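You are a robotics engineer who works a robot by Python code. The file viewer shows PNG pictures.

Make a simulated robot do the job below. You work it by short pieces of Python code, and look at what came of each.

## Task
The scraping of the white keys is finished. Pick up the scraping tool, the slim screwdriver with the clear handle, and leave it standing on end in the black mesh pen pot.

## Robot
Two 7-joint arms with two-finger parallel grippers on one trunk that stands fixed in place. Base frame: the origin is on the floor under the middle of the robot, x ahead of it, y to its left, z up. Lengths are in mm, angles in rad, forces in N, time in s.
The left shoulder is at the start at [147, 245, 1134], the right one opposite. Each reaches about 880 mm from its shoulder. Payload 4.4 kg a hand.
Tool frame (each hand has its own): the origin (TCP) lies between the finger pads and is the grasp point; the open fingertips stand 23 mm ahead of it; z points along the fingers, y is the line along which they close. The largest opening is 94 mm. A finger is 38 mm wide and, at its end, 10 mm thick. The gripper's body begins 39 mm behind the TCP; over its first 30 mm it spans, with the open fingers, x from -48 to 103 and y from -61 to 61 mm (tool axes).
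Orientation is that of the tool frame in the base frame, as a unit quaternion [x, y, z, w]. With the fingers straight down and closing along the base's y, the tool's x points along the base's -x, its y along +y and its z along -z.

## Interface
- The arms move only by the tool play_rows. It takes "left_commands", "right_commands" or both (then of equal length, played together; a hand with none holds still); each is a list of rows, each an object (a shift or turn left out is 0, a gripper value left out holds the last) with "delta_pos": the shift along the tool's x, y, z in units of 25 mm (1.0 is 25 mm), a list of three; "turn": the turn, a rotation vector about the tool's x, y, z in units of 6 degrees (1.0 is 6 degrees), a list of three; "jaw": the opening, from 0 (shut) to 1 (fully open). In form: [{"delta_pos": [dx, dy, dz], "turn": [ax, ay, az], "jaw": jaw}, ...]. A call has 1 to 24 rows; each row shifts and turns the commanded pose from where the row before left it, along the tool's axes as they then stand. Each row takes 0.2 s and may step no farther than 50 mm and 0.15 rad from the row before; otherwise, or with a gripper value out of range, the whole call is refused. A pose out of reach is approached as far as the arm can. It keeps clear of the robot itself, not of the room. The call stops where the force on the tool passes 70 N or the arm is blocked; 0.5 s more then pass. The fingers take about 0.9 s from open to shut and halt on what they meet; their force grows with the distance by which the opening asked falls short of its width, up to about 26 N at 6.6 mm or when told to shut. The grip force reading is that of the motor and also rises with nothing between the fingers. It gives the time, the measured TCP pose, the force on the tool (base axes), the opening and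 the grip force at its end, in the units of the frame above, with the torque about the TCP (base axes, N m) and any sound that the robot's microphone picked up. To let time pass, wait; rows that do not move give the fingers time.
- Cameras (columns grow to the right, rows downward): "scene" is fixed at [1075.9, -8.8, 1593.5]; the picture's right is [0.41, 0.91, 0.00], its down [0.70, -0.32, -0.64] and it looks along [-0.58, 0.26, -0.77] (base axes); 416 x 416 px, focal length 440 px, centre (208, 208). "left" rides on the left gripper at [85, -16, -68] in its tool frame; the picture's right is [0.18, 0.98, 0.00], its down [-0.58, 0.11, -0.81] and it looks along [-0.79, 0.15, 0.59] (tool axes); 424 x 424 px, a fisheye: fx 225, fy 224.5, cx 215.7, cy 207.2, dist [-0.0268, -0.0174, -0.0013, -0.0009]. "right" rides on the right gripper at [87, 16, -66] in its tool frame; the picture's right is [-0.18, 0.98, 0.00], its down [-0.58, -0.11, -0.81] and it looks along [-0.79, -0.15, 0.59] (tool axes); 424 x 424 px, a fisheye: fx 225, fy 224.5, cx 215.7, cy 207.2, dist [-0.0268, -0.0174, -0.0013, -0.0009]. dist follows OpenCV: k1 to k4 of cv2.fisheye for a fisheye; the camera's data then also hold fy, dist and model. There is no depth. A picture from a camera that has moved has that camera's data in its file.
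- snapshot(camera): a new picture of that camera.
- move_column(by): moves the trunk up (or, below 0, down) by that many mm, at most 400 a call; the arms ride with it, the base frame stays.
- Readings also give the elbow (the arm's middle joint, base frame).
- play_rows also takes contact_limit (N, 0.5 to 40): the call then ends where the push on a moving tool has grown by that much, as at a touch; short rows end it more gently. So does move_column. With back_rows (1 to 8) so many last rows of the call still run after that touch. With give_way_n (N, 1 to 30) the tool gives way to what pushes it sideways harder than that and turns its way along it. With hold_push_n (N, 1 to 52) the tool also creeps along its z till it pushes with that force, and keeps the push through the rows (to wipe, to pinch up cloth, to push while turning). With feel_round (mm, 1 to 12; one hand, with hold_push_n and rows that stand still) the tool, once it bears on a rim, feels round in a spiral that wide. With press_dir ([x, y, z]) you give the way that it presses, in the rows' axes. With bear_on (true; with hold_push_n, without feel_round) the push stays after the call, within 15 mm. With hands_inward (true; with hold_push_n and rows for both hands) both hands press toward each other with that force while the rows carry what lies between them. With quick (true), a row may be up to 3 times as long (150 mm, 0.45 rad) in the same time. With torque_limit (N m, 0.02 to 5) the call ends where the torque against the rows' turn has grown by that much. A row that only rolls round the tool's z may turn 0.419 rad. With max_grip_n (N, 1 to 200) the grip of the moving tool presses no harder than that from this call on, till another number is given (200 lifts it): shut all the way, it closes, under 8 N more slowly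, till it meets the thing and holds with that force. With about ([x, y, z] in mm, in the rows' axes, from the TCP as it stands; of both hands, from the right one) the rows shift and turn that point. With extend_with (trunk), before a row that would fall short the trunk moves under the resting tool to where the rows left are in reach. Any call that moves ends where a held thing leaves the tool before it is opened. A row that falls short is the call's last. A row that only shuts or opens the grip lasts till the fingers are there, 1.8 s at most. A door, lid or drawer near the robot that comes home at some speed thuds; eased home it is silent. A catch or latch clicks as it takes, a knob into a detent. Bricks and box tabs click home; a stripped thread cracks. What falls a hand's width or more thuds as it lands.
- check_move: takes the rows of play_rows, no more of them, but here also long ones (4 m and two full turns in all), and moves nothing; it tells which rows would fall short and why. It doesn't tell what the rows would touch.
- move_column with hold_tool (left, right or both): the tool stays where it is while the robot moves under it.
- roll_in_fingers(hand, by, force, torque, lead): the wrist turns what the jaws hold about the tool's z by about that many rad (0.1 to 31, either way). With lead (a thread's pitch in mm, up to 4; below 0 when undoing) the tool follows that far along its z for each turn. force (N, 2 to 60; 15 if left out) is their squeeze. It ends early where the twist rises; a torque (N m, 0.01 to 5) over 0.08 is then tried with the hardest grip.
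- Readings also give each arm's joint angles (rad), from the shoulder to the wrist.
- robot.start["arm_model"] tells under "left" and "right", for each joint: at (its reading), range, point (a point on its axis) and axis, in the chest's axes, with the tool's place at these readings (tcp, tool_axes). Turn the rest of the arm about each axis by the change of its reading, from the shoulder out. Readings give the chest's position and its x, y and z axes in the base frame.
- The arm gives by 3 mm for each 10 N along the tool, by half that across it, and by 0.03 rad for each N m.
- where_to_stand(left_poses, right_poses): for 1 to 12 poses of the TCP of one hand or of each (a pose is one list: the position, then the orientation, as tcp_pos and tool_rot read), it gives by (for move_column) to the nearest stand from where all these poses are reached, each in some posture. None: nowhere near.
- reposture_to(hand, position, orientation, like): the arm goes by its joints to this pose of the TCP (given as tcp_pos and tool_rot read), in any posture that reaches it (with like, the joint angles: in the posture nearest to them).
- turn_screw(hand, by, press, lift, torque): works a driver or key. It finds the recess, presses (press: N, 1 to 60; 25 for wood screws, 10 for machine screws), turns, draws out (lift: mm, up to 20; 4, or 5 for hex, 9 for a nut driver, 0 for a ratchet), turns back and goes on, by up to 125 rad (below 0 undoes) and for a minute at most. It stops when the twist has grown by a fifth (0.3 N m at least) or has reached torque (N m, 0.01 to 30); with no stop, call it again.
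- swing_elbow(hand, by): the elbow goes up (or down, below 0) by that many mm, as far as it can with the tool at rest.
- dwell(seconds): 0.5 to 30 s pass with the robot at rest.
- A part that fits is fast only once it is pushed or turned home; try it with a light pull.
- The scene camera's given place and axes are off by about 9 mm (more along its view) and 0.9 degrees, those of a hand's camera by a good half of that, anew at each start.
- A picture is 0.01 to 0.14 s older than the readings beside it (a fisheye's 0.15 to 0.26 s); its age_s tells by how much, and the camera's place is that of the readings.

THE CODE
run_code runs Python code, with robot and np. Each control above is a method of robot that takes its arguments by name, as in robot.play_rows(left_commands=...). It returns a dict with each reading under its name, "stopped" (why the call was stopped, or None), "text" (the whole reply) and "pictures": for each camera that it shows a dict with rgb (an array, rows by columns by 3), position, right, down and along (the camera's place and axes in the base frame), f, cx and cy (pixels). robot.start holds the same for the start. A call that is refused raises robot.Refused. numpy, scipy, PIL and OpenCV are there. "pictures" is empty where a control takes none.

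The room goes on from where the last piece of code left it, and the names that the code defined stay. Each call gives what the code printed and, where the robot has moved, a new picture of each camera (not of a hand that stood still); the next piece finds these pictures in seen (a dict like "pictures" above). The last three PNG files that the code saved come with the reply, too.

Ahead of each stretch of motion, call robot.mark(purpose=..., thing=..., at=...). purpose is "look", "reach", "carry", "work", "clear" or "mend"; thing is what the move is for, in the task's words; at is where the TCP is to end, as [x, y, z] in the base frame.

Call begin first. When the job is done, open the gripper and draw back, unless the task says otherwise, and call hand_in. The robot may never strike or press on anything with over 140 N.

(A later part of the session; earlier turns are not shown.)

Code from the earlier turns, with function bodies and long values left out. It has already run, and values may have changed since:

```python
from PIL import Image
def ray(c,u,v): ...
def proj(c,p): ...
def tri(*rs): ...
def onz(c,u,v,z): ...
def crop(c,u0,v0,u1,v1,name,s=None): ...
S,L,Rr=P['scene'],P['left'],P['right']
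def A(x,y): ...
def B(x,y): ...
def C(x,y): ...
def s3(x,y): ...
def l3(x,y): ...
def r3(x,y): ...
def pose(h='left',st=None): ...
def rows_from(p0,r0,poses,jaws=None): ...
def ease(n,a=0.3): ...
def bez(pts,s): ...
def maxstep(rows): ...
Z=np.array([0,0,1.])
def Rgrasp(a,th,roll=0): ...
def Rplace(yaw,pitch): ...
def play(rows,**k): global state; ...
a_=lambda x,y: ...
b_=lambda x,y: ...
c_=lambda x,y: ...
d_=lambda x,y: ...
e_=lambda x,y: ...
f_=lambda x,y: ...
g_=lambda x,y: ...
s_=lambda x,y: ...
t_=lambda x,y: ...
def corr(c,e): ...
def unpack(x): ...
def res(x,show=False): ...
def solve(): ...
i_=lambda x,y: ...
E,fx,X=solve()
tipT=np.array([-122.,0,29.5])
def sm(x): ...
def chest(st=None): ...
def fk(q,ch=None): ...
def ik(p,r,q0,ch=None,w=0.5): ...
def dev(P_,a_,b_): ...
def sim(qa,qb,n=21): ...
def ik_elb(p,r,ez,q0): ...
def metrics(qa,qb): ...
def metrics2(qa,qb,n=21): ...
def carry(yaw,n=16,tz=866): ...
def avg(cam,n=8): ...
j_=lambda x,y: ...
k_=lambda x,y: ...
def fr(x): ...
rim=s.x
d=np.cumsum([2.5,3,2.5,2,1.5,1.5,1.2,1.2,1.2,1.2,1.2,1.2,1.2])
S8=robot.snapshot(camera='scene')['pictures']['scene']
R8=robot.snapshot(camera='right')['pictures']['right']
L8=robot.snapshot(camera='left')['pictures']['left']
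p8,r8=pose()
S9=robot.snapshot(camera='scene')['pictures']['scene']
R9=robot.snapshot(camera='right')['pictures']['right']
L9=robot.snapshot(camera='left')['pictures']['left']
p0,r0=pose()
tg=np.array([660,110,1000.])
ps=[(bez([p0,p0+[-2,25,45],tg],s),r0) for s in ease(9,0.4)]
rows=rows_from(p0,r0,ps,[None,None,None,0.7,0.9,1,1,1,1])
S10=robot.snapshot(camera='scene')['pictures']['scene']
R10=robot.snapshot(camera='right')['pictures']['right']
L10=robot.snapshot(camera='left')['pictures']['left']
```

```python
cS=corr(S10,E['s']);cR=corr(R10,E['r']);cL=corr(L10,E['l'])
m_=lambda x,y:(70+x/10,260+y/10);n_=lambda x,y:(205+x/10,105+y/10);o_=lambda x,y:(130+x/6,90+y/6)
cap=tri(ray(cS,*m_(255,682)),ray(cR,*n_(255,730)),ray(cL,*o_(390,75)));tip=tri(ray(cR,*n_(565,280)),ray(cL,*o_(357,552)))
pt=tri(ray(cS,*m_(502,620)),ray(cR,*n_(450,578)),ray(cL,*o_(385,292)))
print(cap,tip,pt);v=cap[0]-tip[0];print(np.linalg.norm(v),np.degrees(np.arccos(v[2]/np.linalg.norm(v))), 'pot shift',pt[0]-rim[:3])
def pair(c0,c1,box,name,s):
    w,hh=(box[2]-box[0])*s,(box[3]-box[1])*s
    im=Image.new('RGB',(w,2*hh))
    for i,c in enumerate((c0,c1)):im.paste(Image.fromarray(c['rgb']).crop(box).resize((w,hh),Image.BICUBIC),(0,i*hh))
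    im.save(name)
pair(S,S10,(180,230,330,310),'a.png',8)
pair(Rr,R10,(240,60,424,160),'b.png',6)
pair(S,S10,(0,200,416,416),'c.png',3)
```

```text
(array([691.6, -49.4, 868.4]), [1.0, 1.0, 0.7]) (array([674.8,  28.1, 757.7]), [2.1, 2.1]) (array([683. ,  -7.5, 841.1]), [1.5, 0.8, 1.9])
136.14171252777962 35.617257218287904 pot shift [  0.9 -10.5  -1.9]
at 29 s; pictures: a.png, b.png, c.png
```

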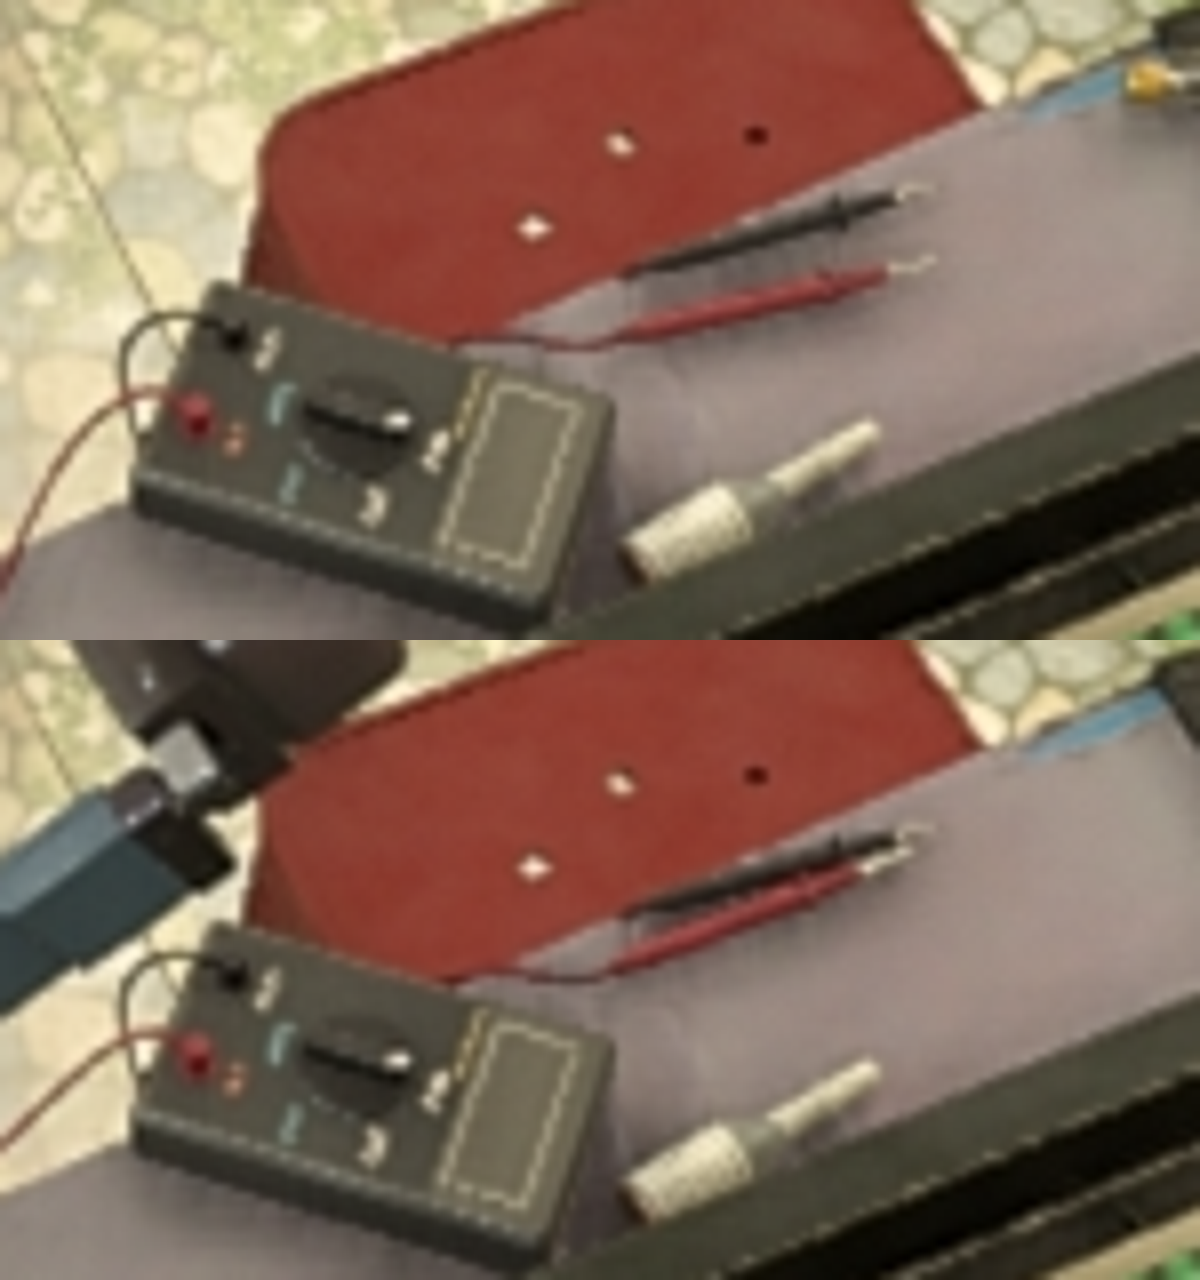

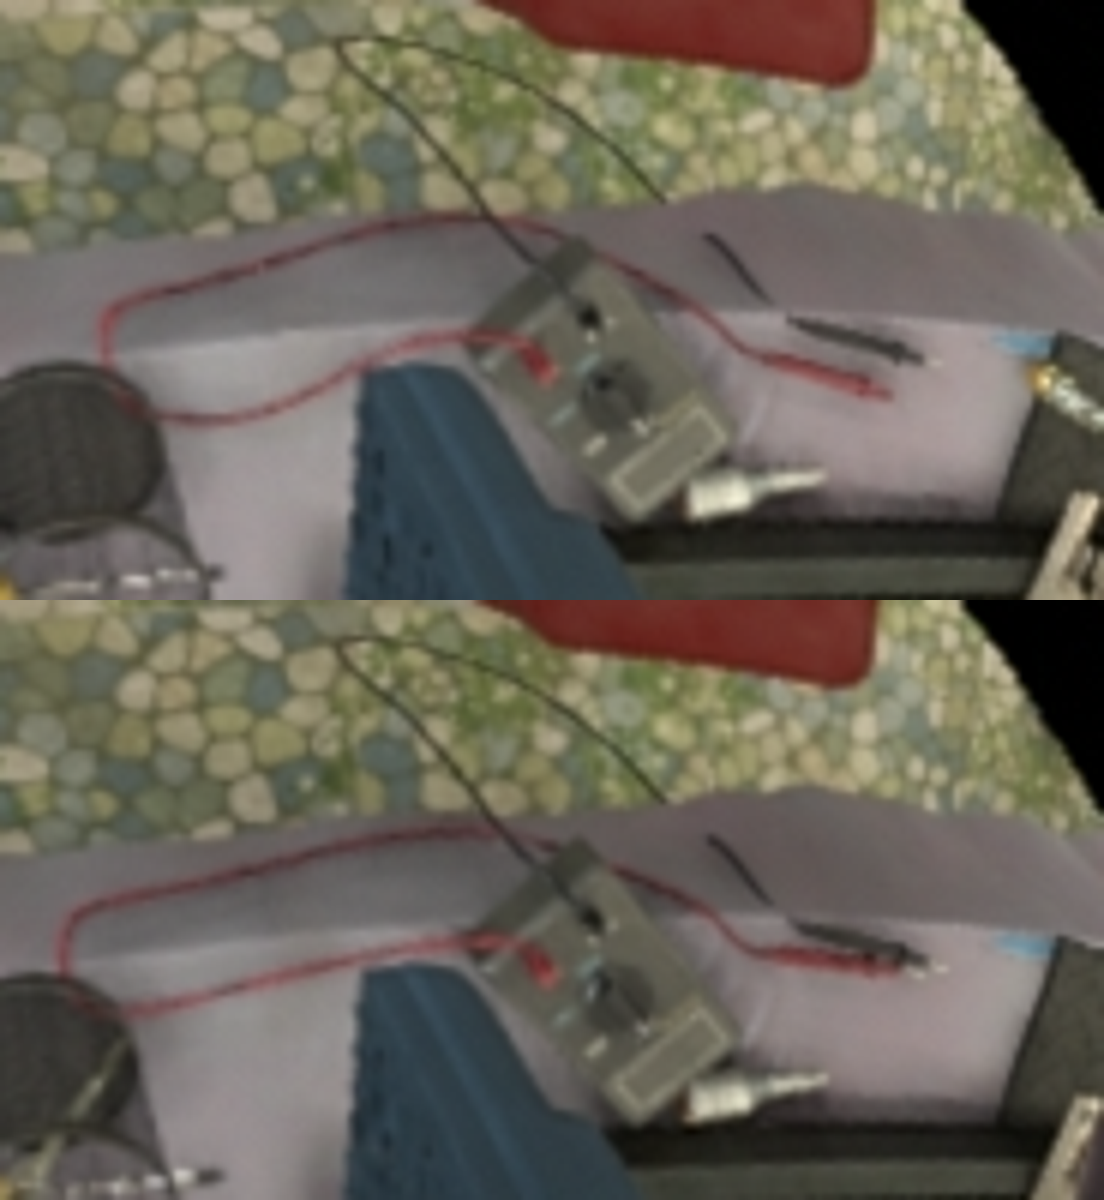

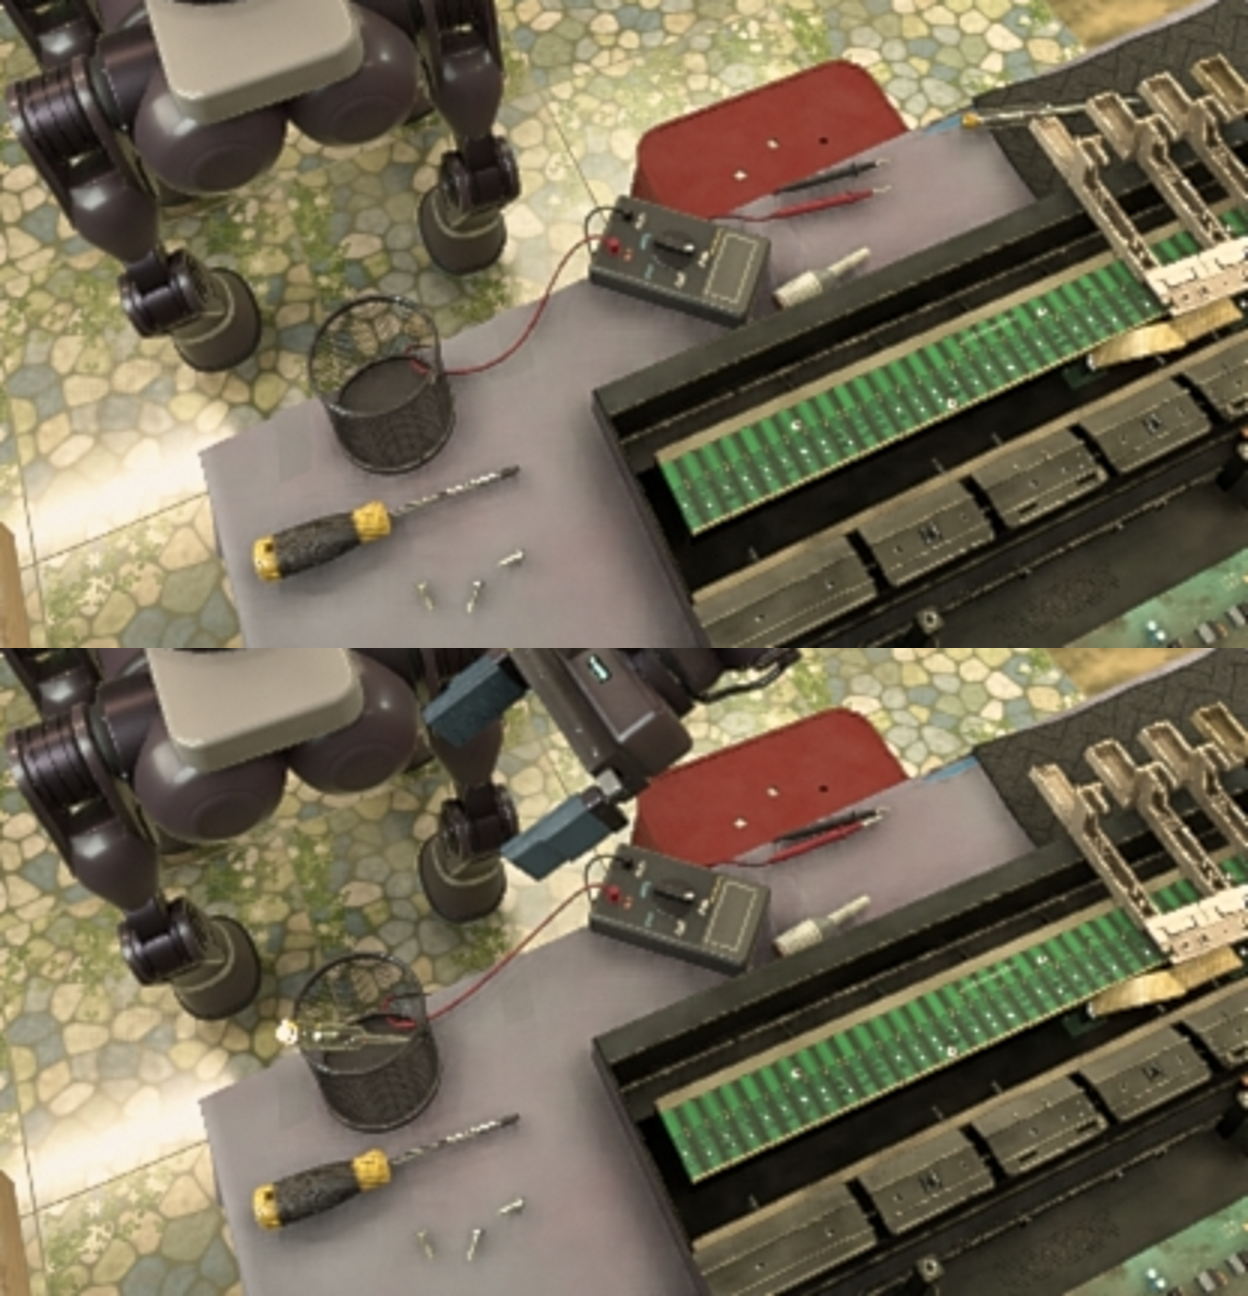

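```python
r=robot.dwell(seconds=3);print(r['clock'],r['stopped'],[l for l in r['text'].split('\n') if 'sound' in l or 'heard' in l])
S11=robot.snapshot(camera='scene')['pictures']['scene'];L11=robot.snapshot(camera='left')['pictures']['left']
pair(S10,S11,(70,240,320,370),'a.png',5)
pair(L10,L11,(140,90,280,200),'b.png',5)
```

```text
31.6 None []
at 32 s; pictures: scene, a.png, b.png
```

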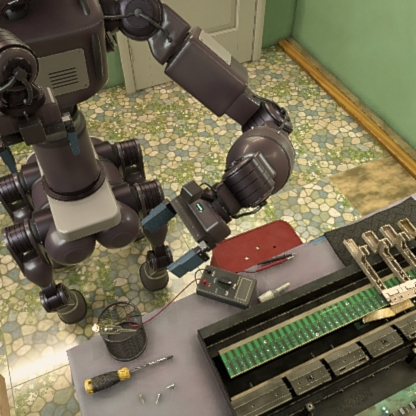

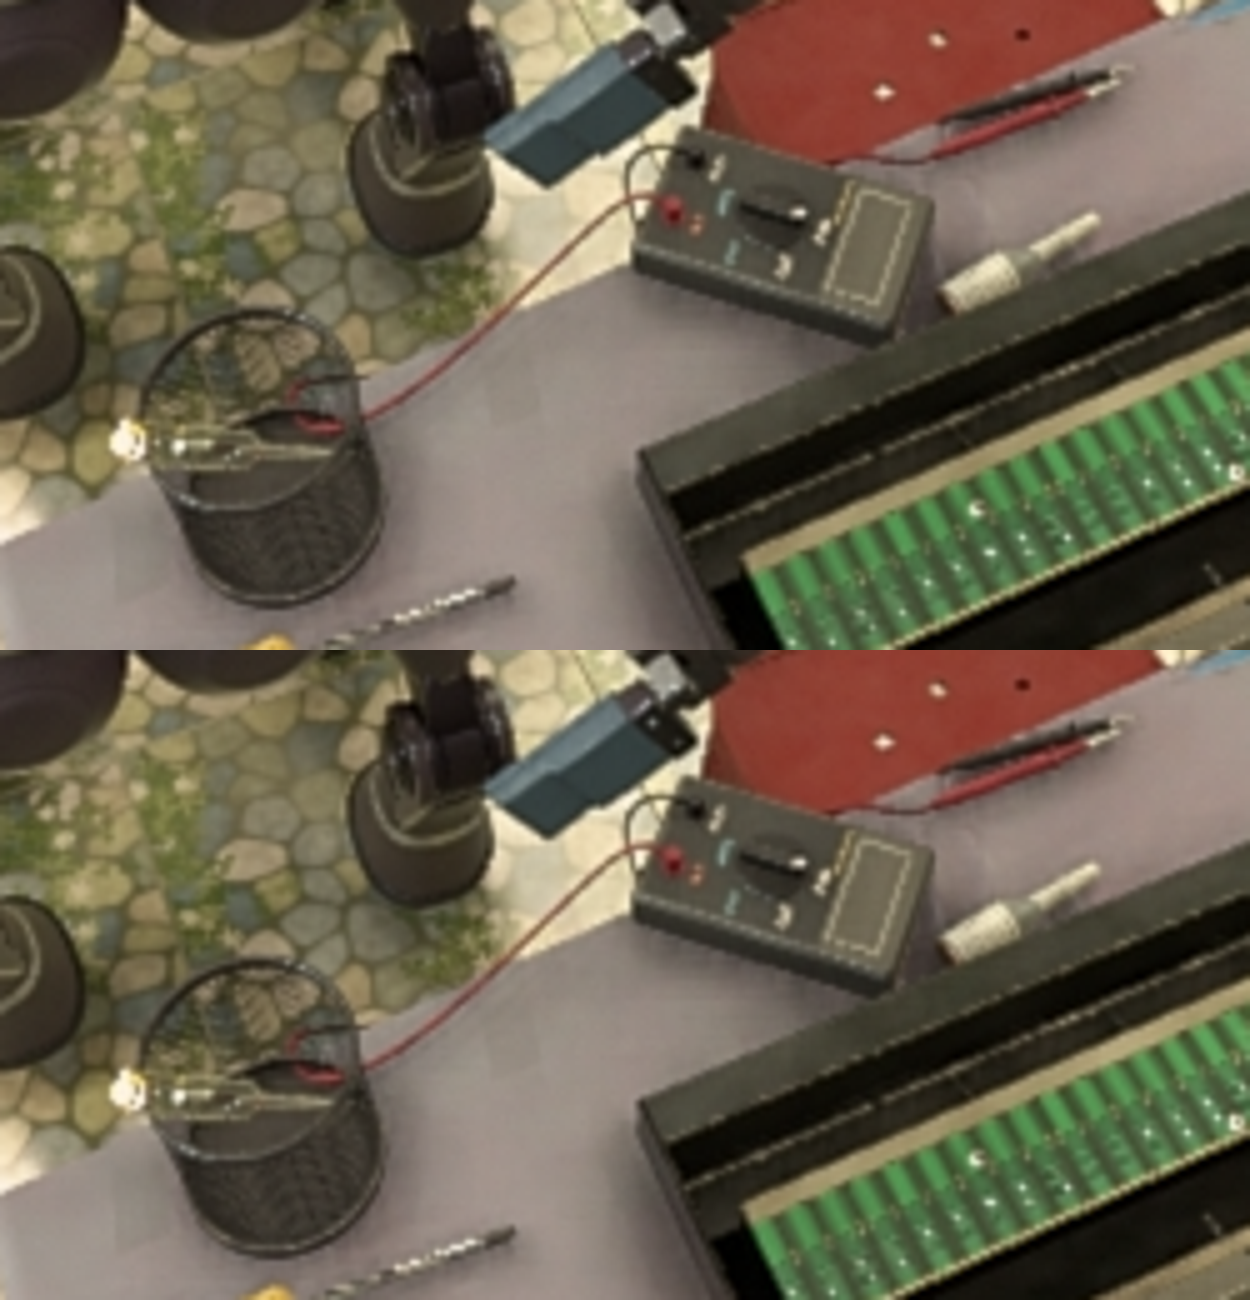

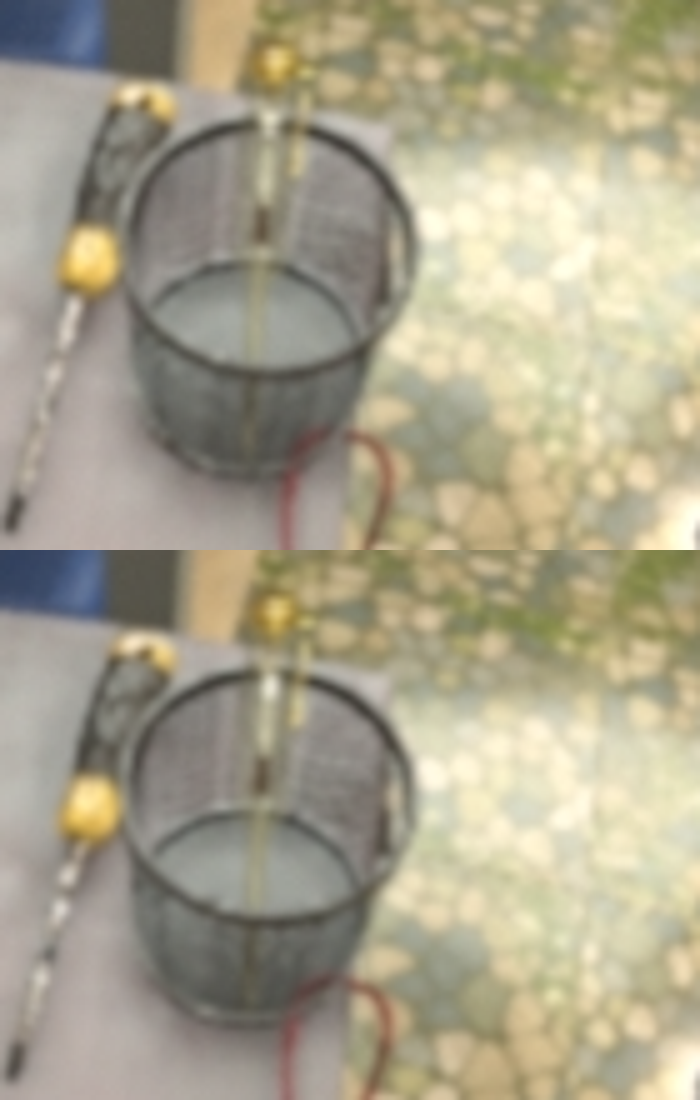

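Request:
hand_in()

```text
Handed in.
```

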